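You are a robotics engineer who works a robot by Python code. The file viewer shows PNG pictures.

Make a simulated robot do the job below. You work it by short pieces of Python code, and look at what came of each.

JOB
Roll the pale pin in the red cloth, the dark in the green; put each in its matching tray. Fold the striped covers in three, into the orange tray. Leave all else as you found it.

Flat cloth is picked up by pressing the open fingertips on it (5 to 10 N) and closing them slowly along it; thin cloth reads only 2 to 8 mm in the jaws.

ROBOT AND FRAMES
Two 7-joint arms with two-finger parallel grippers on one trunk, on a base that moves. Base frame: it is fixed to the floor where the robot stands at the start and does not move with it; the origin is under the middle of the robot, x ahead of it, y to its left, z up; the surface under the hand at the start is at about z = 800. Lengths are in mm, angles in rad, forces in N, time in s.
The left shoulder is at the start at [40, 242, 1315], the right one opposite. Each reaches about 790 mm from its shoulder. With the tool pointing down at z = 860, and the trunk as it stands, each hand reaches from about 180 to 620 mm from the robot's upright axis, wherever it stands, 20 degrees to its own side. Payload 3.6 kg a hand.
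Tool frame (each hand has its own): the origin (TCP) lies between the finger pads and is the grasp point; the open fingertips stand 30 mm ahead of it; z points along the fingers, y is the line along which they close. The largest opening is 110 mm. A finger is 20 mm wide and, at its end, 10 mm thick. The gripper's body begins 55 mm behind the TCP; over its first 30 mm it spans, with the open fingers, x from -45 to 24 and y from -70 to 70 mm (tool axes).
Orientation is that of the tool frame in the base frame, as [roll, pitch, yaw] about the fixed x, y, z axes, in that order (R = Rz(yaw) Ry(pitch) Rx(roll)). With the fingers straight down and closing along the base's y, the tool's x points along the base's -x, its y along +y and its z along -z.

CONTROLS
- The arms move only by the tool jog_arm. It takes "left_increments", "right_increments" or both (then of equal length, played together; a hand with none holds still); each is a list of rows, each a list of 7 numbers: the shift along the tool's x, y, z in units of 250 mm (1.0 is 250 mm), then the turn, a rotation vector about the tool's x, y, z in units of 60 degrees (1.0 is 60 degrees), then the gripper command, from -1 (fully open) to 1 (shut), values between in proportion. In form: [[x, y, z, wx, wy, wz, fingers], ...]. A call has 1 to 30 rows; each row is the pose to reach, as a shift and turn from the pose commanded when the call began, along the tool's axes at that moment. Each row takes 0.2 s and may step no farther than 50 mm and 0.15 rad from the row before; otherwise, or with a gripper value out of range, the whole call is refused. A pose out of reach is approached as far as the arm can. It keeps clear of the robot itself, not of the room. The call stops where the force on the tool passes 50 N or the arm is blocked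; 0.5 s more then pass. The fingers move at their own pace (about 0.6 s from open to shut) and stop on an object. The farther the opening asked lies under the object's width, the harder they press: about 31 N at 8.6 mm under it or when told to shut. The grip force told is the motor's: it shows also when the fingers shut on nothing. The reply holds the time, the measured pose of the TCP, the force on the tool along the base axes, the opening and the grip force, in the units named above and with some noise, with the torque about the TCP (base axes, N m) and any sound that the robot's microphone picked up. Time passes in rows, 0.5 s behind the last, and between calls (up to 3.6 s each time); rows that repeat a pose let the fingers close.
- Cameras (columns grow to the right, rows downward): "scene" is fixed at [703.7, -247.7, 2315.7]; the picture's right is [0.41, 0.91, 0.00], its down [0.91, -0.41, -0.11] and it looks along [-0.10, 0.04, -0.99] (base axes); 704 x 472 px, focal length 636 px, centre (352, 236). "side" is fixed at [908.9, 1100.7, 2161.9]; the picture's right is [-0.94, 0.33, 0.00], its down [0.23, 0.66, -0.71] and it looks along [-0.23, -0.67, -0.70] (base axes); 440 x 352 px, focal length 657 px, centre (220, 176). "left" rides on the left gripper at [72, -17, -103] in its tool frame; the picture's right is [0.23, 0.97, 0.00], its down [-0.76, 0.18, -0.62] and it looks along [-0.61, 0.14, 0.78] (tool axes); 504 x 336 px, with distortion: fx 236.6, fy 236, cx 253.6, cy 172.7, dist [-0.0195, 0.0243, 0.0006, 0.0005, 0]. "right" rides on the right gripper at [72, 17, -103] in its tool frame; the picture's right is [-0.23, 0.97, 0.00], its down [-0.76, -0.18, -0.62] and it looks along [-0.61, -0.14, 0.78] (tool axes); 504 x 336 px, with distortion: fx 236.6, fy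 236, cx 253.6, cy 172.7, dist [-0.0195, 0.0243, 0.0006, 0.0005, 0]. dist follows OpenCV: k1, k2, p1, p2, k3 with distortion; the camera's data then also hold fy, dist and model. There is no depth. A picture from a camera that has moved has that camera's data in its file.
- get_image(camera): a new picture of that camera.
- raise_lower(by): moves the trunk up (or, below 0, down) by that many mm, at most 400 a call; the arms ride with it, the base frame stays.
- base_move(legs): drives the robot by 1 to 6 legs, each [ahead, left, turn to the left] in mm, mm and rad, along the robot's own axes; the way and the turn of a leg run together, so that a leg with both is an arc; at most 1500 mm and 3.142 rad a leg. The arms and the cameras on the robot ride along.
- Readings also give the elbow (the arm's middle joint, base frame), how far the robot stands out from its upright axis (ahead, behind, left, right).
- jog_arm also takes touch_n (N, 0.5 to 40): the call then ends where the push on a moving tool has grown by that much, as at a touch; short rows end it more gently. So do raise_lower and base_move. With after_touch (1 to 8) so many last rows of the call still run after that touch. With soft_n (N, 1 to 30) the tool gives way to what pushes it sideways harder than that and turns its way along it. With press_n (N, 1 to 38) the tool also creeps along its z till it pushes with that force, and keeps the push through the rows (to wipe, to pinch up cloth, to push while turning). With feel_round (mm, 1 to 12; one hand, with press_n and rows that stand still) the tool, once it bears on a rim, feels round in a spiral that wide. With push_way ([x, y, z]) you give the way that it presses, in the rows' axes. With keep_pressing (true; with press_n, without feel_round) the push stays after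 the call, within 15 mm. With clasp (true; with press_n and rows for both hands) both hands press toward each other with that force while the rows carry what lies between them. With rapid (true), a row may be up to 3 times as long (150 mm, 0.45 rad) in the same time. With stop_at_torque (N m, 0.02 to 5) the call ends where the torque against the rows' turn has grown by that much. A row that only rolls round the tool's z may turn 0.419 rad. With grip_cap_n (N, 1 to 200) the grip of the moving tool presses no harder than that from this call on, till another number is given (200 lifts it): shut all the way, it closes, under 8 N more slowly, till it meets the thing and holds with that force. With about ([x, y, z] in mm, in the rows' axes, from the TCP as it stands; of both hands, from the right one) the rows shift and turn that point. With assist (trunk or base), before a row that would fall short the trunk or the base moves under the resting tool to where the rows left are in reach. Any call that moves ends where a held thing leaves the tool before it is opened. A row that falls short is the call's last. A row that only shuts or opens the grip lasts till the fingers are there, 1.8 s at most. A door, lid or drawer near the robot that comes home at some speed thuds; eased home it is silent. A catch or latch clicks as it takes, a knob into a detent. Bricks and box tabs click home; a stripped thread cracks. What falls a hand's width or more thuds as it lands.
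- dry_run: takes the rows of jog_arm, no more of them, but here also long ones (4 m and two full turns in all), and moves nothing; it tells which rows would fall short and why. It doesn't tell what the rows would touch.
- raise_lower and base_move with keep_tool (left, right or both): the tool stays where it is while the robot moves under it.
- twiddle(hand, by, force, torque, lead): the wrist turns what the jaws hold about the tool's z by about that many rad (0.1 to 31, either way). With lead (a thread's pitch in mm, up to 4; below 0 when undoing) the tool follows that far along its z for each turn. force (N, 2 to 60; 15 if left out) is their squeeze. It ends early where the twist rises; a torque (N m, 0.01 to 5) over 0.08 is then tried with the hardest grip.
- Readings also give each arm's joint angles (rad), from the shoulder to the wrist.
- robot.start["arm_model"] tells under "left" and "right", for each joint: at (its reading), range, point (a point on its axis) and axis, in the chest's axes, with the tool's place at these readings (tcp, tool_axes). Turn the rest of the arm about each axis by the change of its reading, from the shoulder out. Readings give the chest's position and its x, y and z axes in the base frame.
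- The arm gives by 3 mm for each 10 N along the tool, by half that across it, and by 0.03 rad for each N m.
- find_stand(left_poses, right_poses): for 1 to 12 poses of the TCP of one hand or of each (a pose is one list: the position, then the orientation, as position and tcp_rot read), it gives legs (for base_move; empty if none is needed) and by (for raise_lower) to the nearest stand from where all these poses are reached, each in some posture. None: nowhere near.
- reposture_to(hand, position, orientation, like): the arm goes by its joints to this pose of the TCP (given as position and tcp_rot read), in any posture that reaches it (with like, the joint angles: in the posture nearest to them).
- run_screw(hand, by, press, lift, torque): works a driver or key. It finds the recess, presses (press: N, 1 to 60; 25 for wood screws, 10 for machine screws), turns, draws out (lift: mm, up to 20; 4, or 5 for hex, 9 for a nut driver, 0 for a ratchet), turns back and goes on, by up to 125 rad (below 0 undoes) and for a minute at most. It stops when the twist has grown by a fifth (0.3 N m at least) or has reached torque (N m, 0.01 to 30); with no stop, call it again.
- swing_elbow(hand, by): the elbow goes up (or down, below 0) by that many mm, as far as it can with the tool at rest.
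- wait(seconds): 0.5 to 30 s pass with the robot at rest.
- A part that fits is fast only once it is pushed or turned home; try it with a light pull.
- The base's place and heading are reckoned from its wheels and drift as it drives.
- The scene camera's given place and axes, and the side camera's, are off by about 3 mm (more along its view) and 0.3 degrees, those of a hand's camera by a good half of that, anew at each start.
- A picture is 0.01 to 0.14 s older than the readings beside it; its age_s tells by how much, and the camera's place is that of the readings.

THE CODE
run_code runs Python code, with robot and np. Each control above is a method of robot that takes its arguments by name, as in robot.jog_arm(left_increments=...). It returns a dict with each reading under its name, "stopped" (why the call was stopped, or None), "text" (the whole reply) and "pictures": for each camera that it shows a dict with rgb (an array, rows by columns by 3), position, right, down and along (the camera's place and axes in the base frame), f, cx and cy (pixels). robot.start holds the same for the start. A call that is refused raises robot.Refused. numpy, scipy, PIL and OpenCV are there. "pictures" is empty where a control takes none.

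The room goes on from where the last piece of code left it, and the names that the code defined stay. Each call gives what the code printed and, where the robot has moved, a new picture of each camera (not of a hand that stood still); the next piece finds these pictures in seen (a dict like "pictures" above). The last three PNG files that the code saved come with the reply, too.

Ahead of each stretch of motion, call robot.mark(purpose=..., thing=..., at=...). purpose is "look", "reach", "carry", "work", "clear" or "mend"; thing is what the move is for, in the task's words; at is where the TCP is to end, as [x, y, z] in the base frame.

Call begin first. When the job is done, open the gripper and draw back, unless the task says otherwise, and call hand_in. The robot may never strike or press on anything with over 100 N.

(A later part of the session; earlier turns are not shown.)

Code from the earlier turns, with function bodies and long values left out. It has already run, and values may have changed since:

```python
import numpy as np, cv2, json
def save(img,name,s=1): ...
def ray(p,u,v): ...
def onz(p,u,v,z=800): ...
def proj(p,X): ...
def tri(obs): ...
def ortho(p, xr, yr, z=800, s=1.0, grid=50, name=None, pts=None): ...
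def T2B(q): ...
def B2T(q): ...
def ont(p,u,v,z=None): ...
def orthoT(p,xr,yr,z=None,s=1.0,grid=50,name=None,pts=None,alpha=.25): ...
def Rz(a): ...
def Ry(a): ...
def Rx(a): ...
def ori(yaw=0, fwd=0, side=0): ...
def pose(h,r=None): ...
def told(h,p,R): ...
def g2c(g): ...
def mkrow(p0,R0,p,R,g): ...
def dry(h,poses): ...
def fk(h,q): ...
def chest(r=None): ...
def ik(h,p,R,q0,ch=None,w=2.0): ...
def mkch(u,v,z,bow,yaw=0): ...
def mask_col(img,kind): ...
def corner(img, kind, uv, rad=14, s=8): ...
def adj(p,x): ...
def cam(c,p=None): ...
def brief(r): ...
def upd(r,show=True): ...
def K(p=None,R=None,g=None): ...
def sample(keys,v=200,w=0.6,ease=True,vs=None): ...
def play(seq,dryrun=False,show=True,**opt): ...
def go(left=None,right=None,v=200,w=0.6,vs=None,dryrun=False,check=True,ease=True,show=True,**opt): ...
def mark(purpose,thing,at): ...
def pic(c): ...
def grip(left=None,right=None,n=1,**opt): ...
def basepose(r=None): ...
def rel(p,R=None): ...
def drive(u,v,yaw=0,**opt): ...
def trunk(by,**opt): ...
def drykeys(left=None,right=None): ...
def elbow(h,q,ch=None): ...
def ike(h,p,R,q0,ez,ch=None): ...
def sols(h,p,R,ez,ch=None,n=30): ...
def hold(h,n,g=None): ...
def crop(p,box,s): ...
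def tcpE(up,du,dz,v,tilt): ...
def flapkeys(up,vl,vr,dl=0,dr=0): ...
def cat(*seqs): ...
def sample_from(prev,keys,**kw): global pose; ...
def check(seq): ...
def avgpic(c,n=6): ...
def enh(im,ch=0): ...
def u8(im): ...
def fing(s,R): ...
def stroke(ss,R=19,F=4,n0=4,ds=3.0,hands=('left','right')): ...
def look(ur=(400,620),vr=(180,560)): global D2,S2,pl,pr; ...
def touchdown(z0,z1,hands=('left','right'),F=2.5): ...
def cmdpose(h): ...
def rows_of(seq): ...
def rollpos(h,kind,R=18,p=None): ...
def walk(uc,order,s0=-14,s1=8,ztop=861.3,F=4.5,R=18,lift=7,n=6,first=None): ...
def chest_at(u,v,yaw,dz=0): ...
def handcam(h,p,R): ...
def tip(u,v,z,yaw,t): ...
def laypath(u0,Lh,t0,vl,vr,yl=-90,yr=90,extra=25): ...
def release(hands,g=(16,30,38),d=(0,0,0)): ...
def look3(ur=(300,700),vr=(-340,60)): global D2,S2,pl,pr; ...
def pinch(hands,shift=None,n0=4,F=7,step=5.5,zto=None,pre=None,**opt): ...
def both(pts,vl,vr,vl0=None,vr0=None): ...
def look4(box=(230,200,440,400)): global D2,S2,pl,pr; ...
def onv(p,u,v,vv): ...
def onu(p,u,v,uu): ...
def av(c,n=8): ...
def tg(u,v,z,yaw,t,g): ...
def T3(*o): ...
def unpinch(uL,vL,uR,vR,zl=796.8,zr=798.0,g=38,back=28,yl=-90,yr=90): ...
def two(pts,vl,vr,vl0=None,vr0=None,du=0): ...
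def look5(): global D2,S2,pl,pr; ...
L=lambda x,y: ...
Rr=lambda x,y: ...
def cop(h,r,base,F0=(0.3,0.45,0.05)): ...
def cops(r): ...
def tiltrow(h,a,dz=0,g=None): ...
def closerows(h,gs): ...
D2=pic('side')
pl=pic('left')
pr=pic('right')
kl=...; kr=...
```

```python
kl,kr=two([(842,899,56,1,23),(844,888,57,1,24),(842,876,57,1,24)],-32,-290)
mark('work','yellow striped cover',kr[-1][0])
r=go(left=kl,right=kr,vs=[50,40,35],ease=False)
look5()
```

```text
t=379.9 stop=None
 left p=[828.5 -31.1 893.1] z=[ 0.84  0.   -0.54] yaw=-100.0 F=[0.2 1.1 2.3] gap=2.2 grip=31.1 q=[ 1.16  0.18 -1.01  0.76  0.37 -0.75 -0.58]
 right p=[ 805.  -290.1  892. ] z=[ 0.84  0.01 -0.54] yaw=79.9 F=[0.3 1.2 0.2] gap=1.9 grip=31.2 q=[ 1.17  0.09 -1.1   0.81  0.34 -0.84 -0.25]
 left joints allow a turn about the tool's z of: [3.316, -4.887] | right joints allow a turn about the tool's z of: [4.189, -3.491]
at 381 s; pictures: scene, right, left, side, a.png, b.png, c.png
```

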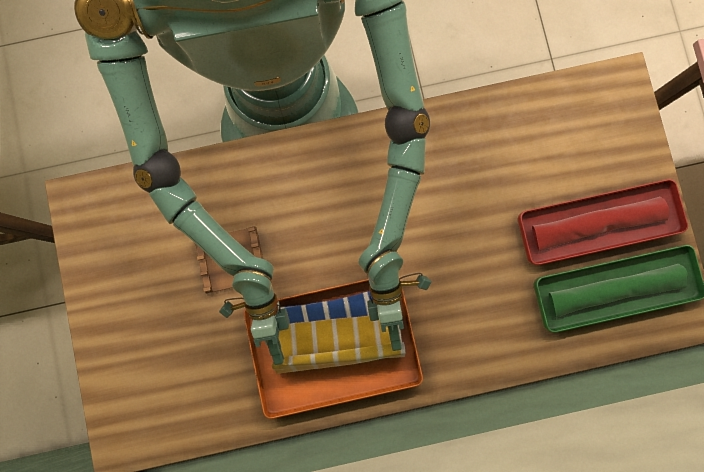

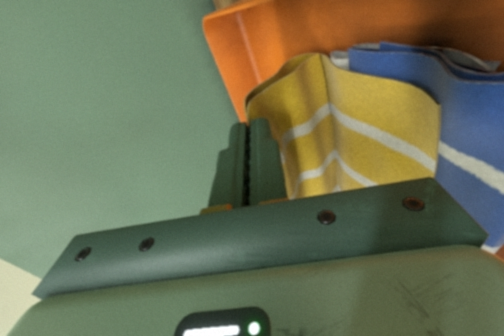

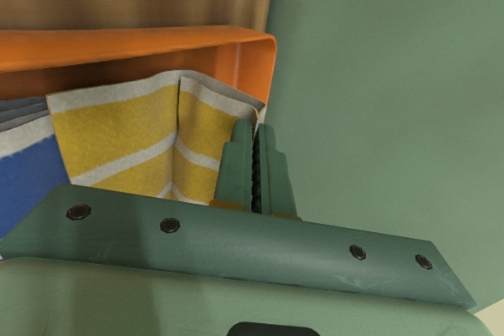

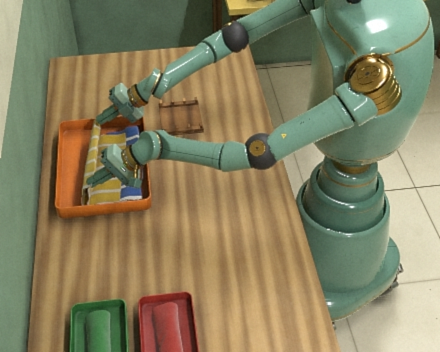

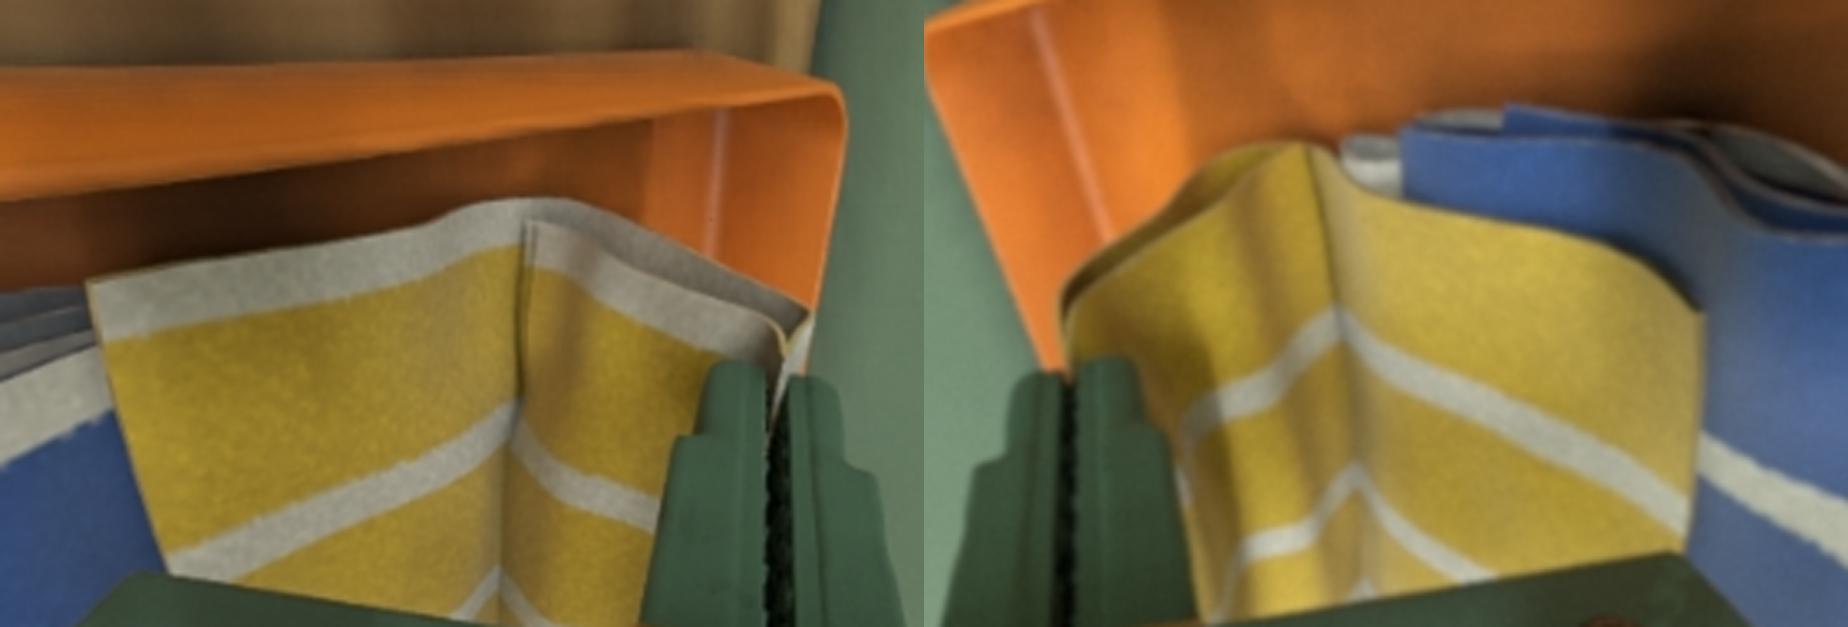

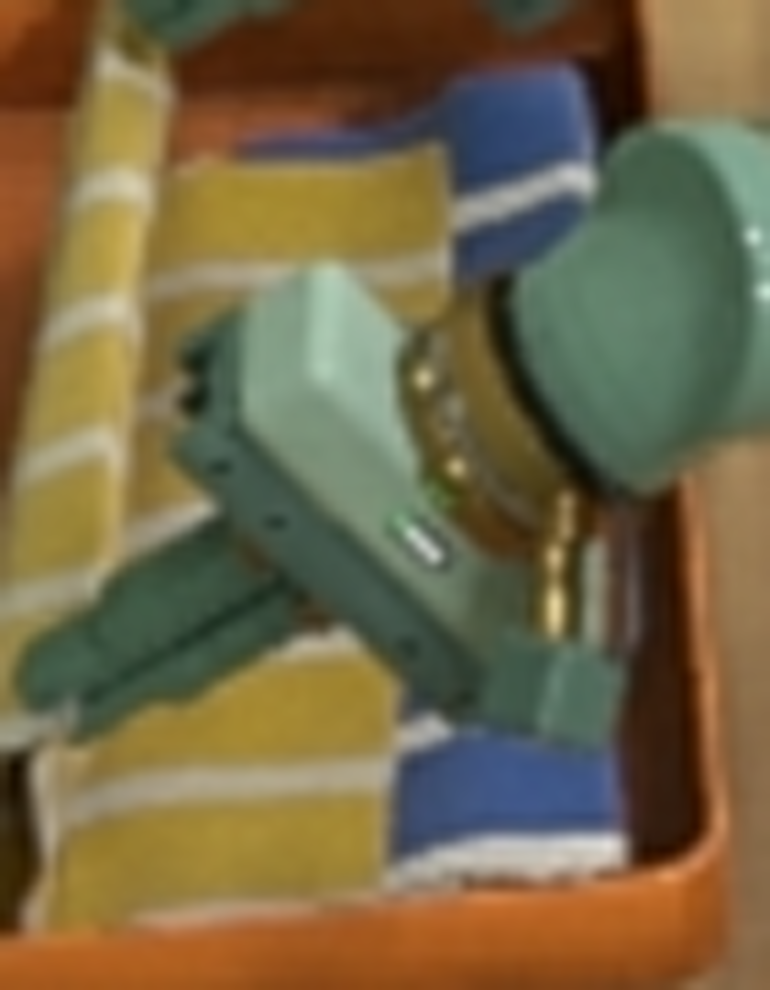

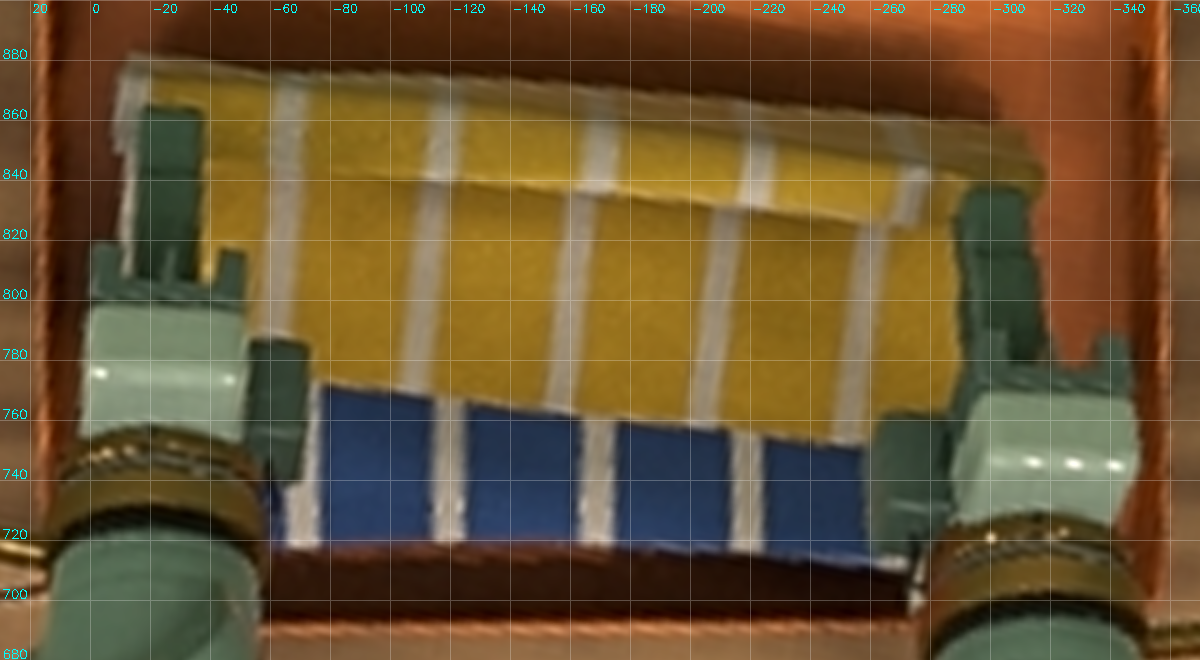

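```python
for z in (803,808):
    print(z,'flap edge L',[np.round(ont(pl,*L(x,y),z),0) for x,y in((527,222),(513,420),(500,575))],'R',[np.round(ont(pr,*Rr(x,y),z),0) for x,y in((1303,143),(1340,320),(1358,472))])
print('left flap',[np.round(onv(pl,*L(x,y),-15),0) for x,y in((527,222),(620,245),(700,285),(775,320))])
print('left long',[np.round(onv(pl,*L(x,y),-12),0) for x,y in((88,280),(410,218),(480,200),(560,197),(700,255),(812,310))])
print('C corners',np.round(ont(pl,*L(88,280),820),0),np.round(ont(pr,*Rr(1703,312),826),0))
```

```text
803 flap edge L [array([863., -18., 803.]), array([854., -66., 803.]), array([ 845., -112.,  803.])] R [array([ 840., -310.,  803.]), array([ 837., -269.,  803.]), array([ 838., -222.,  803.])]
808 flap edge L [array([858., -16., 808.]), array([850., -62., 808.]), array([ 841., -107.,  808.])] R [array([ 835., -312.,  808.]), array([ 832., -273.,  808.]), array([ 833., -227.,  808.])]
left flap [array([857., -15., 810.]), array([862., -15., 831.]), array([858., -15., 855.]), array([855., -15., 874.])]
left long [array([780., -12., 802.]), array([833., -12., 803.]), array([852., -12., 801.]), array([868., -12., 808.]), array([864., -12., 850.]), array([858., -12., 879.])]
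C corners [775.  -5. 820.] [ 751. -299.  826.]
at 381 s; pictures: none, as the robot has not moved
```

```python
kl,kr=two([(830,869,53,.2,24),(807,861,45,.55,24),(789,849,38,.85,24),(779,835,33,1,24)],-25,-284,-32,-290)
mark('work','yellow striped cover',kr[-1][0])
r=go(left=kl,right=kr,vs=[50,65,65,45])
pl=av('left',3);pr=av('right',3);D2=av('side',3);S2=av('scene',3)
save(np.hstack([crop(pl,(190,60,370,210),5),crop(pr,(134,60,314,210),5)]),'a.png')
save(crop(D2,(75,120,155,210),11),'b.png')
orthoT(S2,(680,900),(-370,30),z=820,s=3,grid=20,name='c.png')
```

```text
t=382.9 stop=None
 left p=[774.9 -25.6 860.6] z=[ 0.55  0.   -0.84] yaw=-96.1 F=[-0.2  0.8  1.4] gap=2.2 grip=30.8 q=[ 1.16  0.2  -0.92  0.83  0.87 -1.22 -0.76]
 right p=[ 750.7 -283.4  860.4] z=[ 0.55 -0.01 -0.84] yaw=83.6 F=[0.2 1.  0.1] gap=1.9 grip=30.8 q=[ 1.16  0.07 -1.    0.86  0.82 -1.29 -0.42]
 left joints allow a turn about the tool's z of: [2.269, -4.538] | right joints allow a turn about the tool's z of: [4.014, -2.793]
at 383 s; pictures: scene, right, left, side, a.png, b.png, c.png
```

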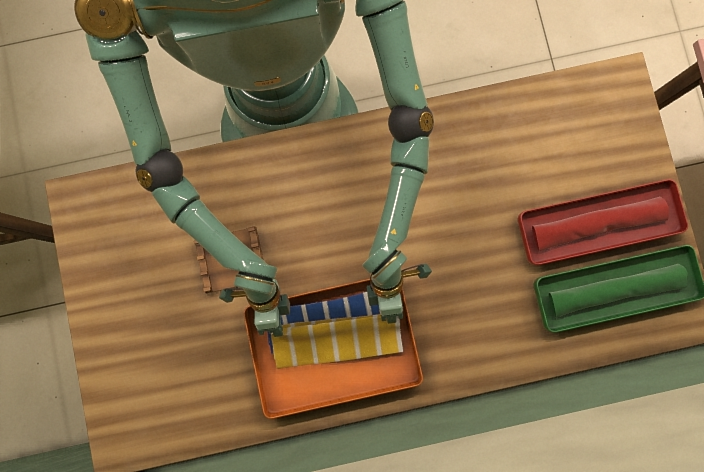

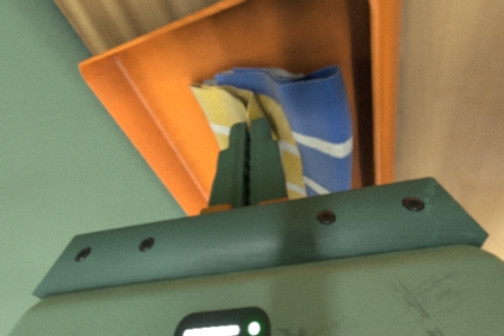

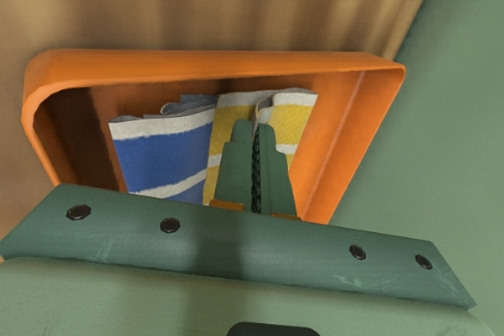

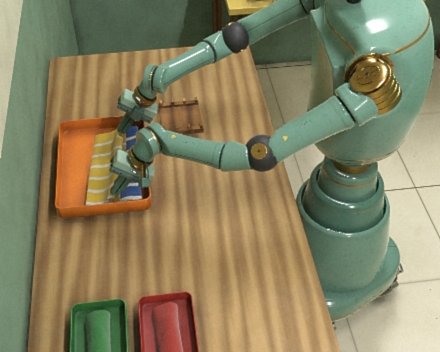

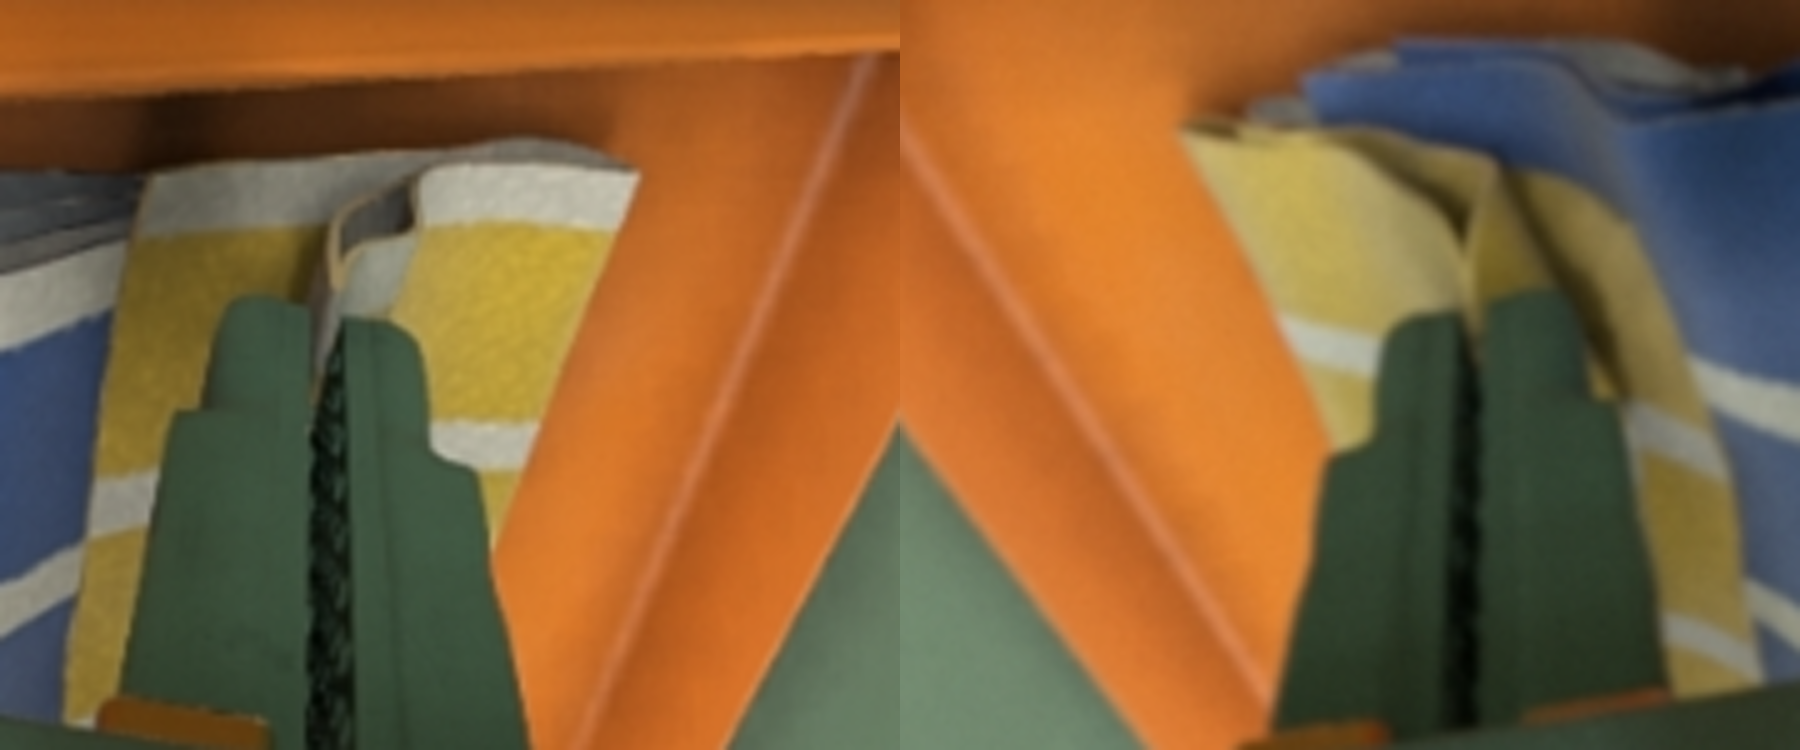

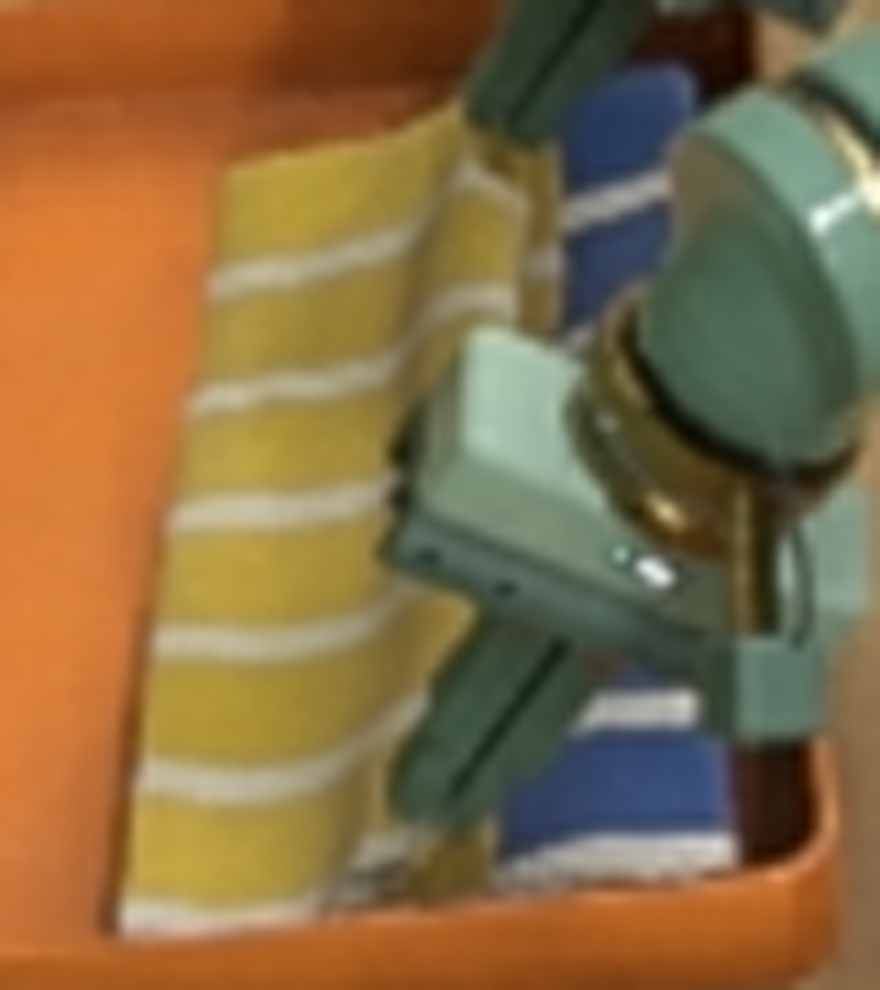

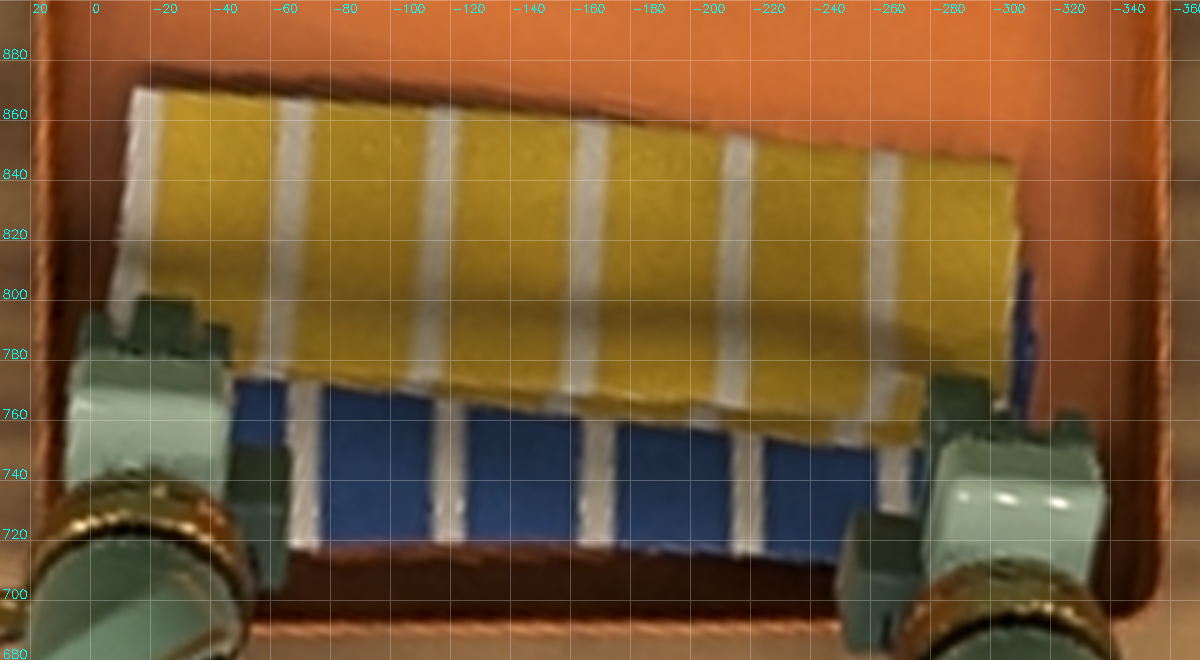

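```python
kl=[tg(789,-25,829,-95.4,32,0),tg(783,-25,830,-95.4,31,14),tg(779,-25,831,-95.4,30,22),tg(771,-25,843,-95,26,22),tg(760,-25,895,-93,20,22)]
kr=[tg(765,-284,833,84.6,32,0),tg(759,-284,835,84.6,30,14),tg(755,-284,837,84.6,28,22),tg(749,-284,849,85,24,22),tg(740,-284,895,87,18,22)]
mark('clear','yellow striped cover',kr[-1][0])
r=go(left=kl,right=kr,vs=[25,15,15,45,120],w=0.45,ease=False)
pl=av('left',3);pr=av('right',3);D2=av('side',3);S2=av('scene',3)
save(np.hstack([crop(pl,(170,40,390,210),4.2),crop(pr,(134,40,354,210),4.2)]),'a.png')
save(crop(D2,(75,120,155,210),11),'b.png')
orthoT(S2,(680,900),(-370,30),z=820,s=3,grid=20,name='c.png')
```

```text
t=385.4 stop=None
 left p=[750.  -24.9 923.3] z=[ 0.34  0.   -0.94] yaw=-93.3 F=[0.4 1.1 0.8] gap=21.8 grip=0.0 q=[ 1.25  0.19 -0.81  0.88  1.16 -1.71 -0.63]
 right p=[ 730.8 -284.3  923.6] z=[ 0.31  0.   -0.95] yaw=86.8 F=[0.4 0.6 0.1] gap=21.8 grip=0.0 q=[ 1.28  0.02 -0.85  0.83  1.15 -1.74 -0.44]
 left joints allow a turn about the tool's z of: [2.443, -4.189] | right joints allow a turn about the tool's z of: [3.84, -2.618]
at 385 s; pictures: scene, right, left, side, a.png, b.png, c.png
```

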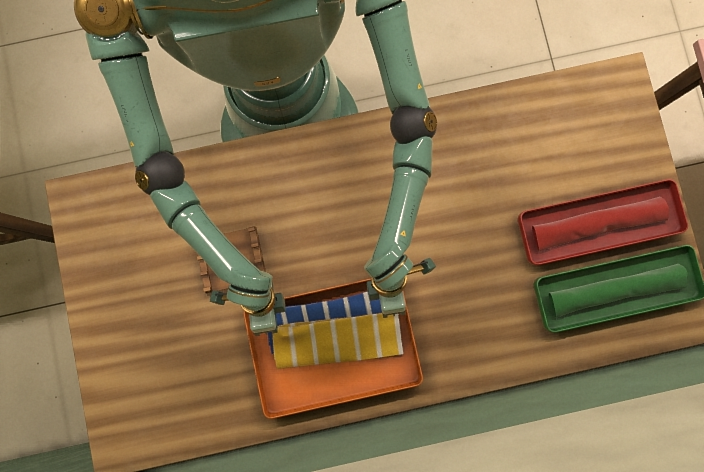

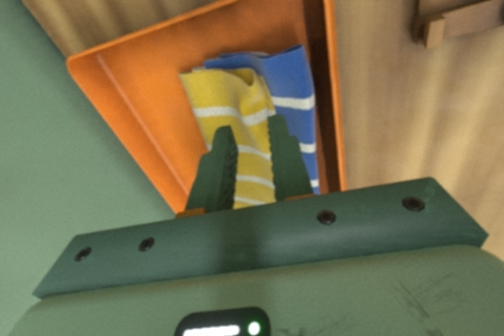

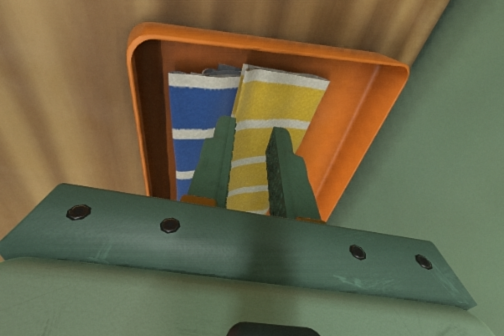

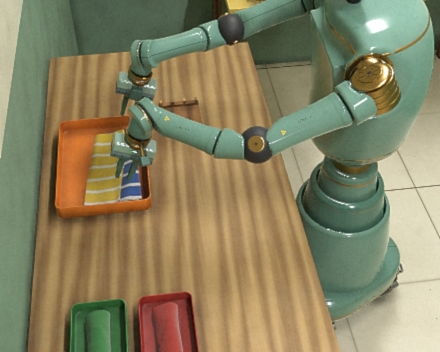

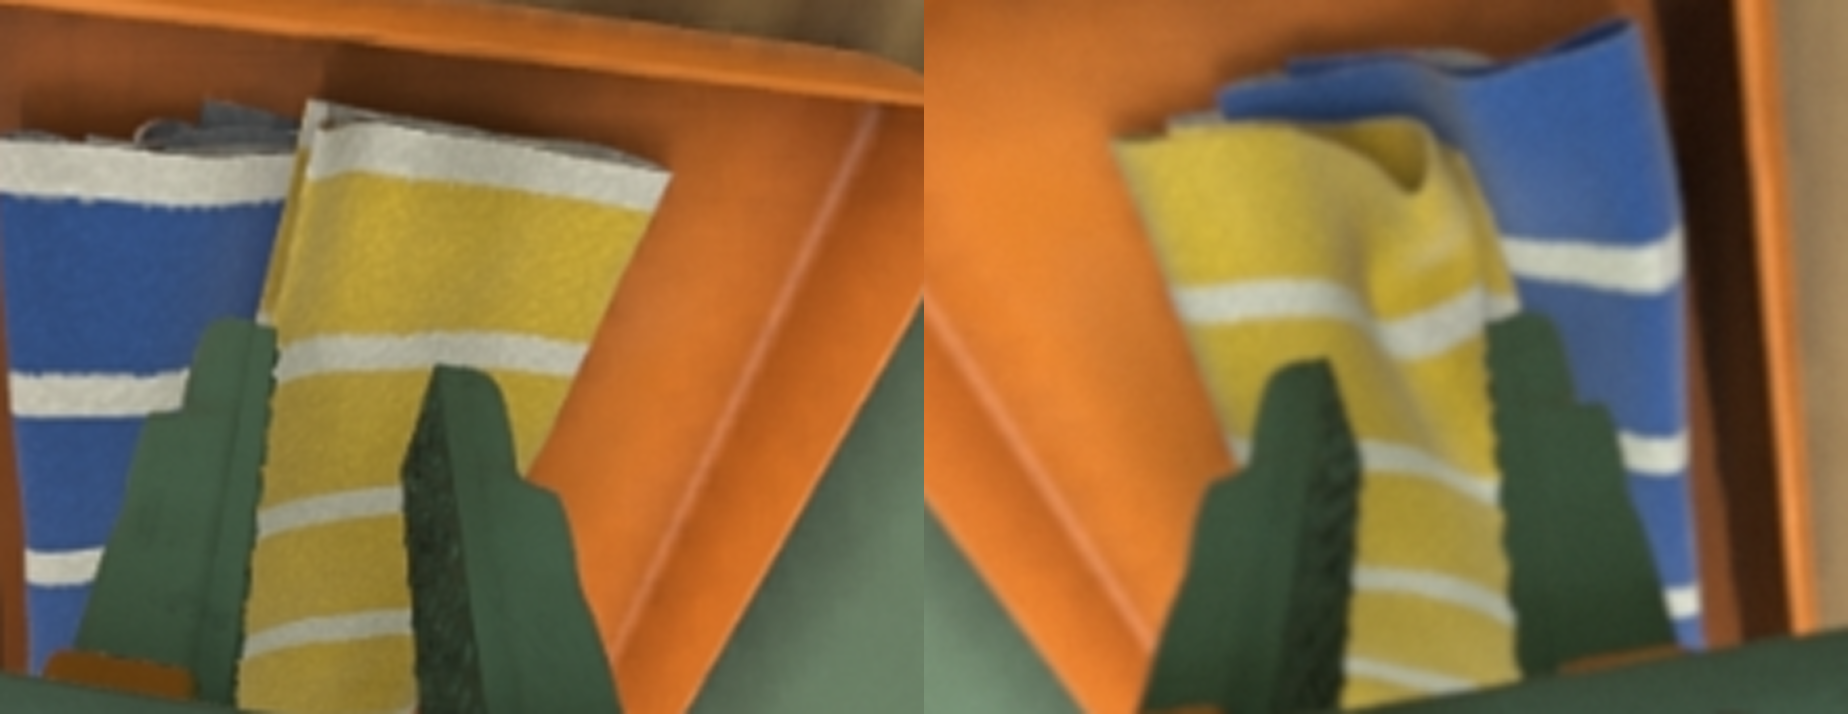

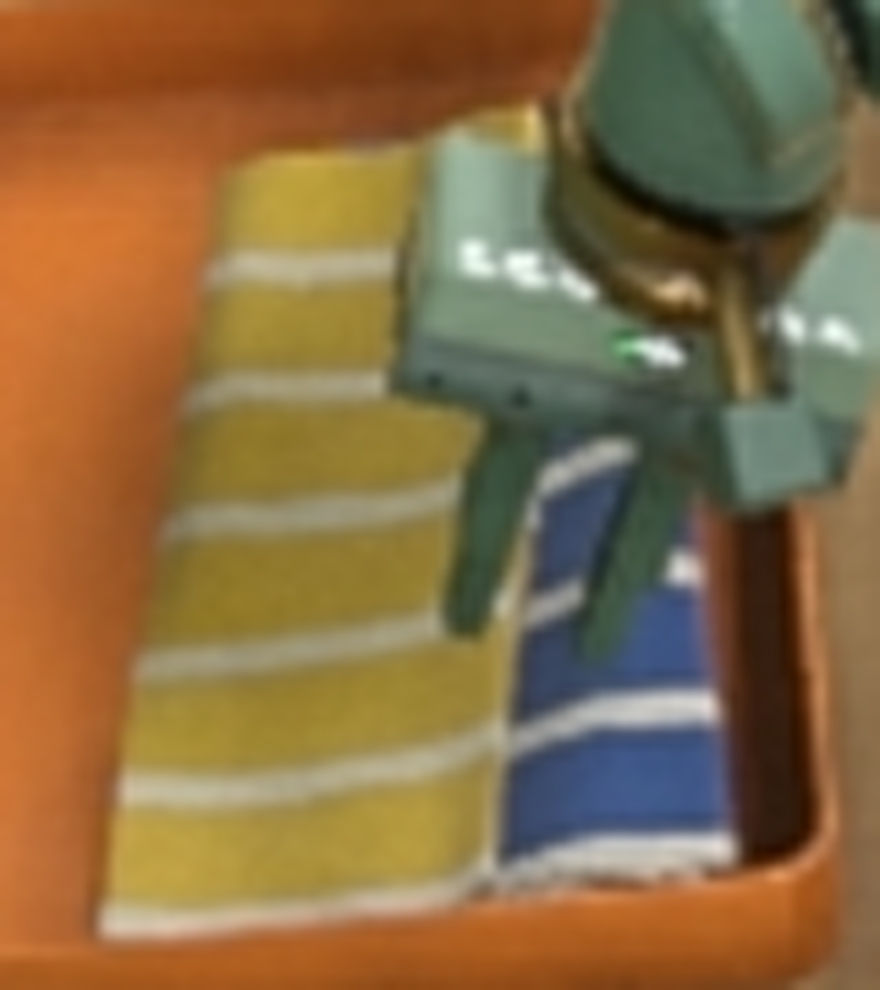

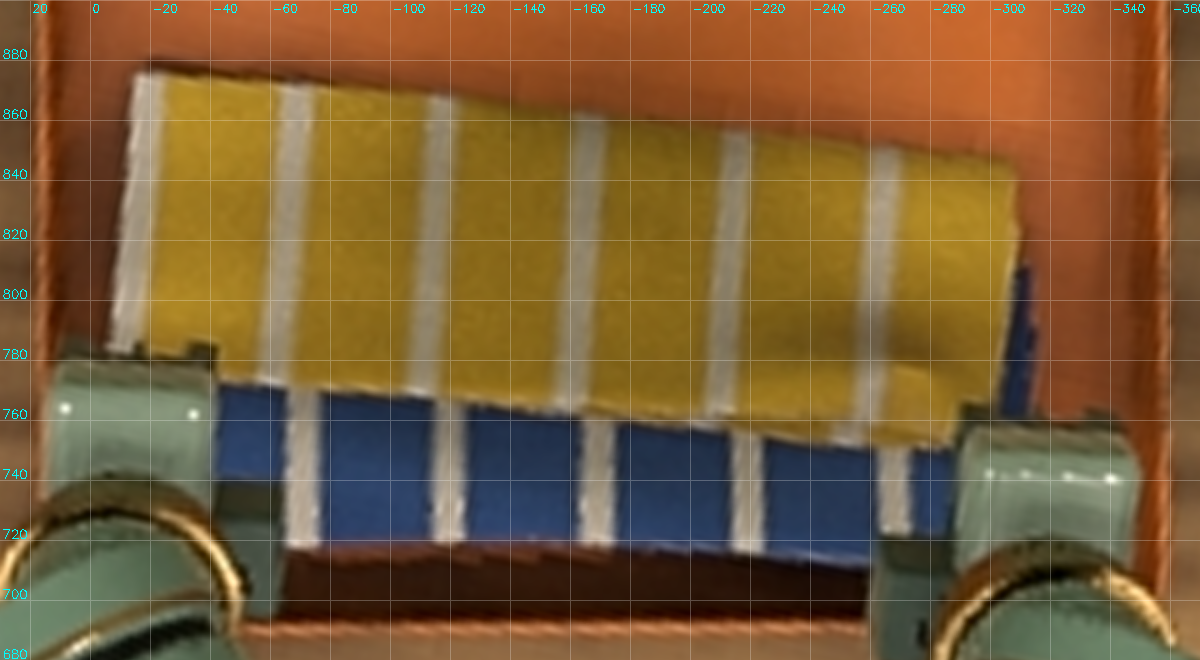

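```python
Q=lambda x,y:(134+(x-924)/4.2,40+y/4.2)
print([np.round(onv(pr,*Q(x,y),-301),0) for x,y in((1415,192),(1425,125),(1350,145),(1465,150),(1280,122))])
print(T3((pr,*Q(1415,192)),(D2,75+525/11,120+105/11)))
print(T3((pr,*Q(1415,192)),(pl,*[0,0])) if False else '')
S3=av('scene',10);orthoT(S3,(730,870),(-330,-200),z=830,s=7,grid=10,name='a.png')
pr=av('right',10);save(crop(pr,(170,35,330,135),8),'b.png')
```

```text
[array([ 749., -301.,  856.]), array([ 760., -301.,  818.]), array([ 776., -301.,  821.]), array([ 745., -301.,  839.]), array([ 807., -301.,  791.])]
(array([ 758.4, -294.8,  837.9]), [array([-1.2,  0.1]), array([0.3, 0.1])])
at 385 s; pictures: a.png, b.png
```

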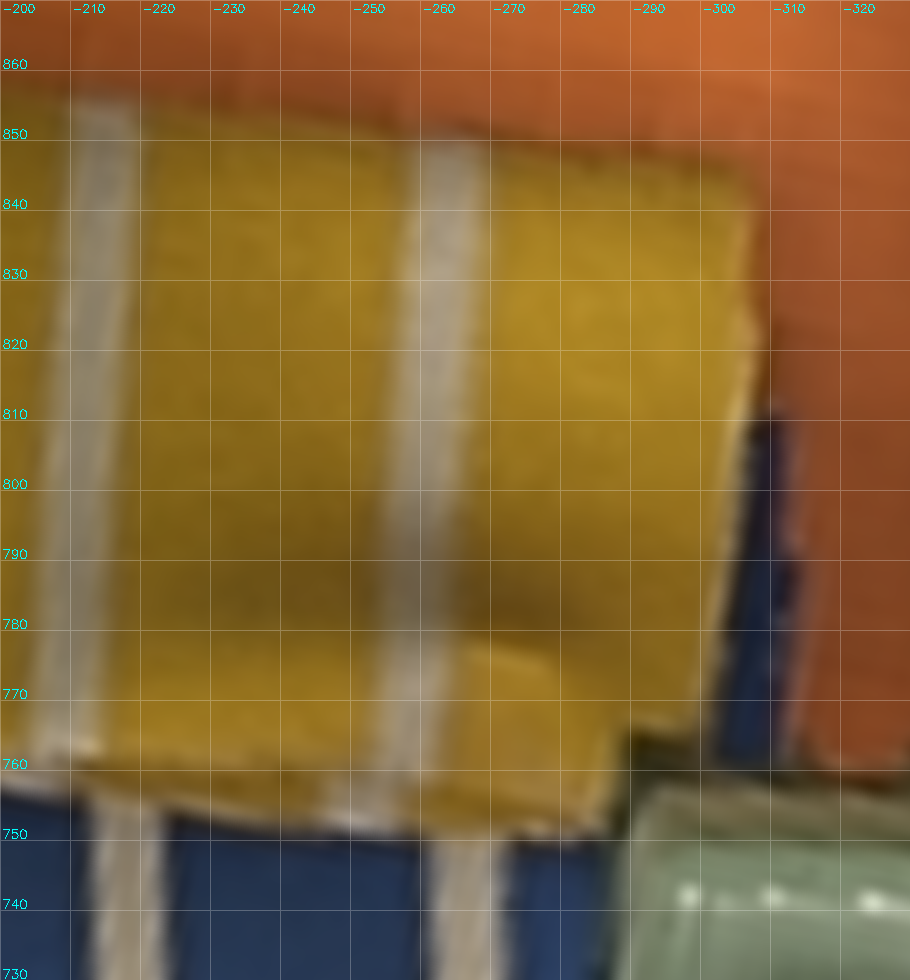

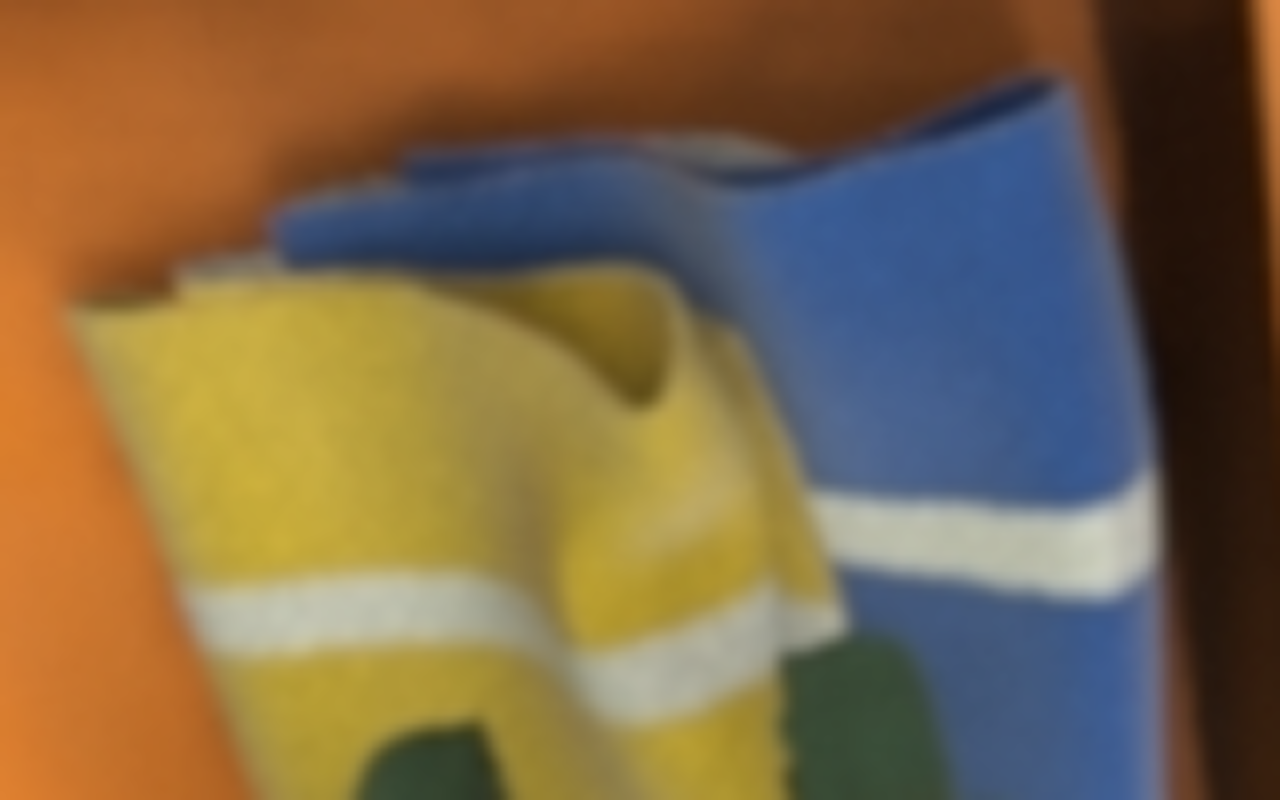

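```python
kr=[tg(777,-280,852,85,25,2),tg(770,-280,833,85,25,2),tg(764,-280,821,85,25,2)]
s1=sample({'right':kr},vs=[100,55,30],ease=False)
check(s1)
mark('work','yellow striped cover',kr[-1][0])
r=play(s1)
if not r['stopped']:
    kl=[tg(750,-20,915,-92,19,26),tg(700,0,950,-90,15,45),tg(560,70,985,-90,6,80),tg(490,100,990,-90,0,100)]
    kr=[tg(757,-280,855,85,23,2),tg(720,-300,925,88,17,30),tg(570,-400,985,90,6,80),tg(490,-450,990,90,0,100)]
    mark('clear','yellow striped cover',kr[-1][0])
    r=go(left=kl,right=kr,vs=[110,200,230,160])
S2=av('scene');D2=av('side')
orthoT(S2,(680,960),(-370,30),z=820,s=3,grid=20,name='a.png')
save(crop(D2,(45,105,165,225),8),'b.png')
save(crop(S2,(500,165,704,345),6),'c.png')
```

```text
t=387.1 stop=None
 left p=[749.7 -24.7 923.2] z=[ 0.34  0.   -0.94] yaw=-93.3 F=[-0.   1.2  0.5] gap=21.8 grip=0.1 q=[ 1.25  0.19 -0.81  0.89  1.16 -1.71 -0.63]
 right p=[ 751.1 -280.4  848.7] z=[ 0.42  0.   -0.91] yaw=84.5 F=[-0.1  0.4  0.3] gap=0.0 grip=21.7 q=[ 1.24 -0.05 -0.94  0.57  0.93 -1.29 -0.59]
 right joints allow a turn about the tool's z of: [3.84, -2.443]
t=390.2 stop=None
 left p=[ 489.3  100.6 1019.3] z=[ 0.01 -0.   -1.  ] yaw=-90.1 F=[-0.2  0.8 -0.1] gap=99.5 grip=0.0 q=[ 1.22  1.03 -0.92  2.06  2.35 -2.4   0.29]
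 right p=[ 488.2 -448.4 1019.8] z=[ 0. -0. -1.] yaw=90.0 F=[0.2 0.1 0.1] gap=99.5 grip=0.0 q=[ 1.27  0.91 -0.98  2.04  2.37 -2.44  0.36]
 left joints allow a turn about the tool's z of: [3.491, -2.967] | right joints allow a turn about the tool's z of: [2.967, -3.665]
at 390 s; pictures: scene, right, left, side, a.png, b.png, c.png
```

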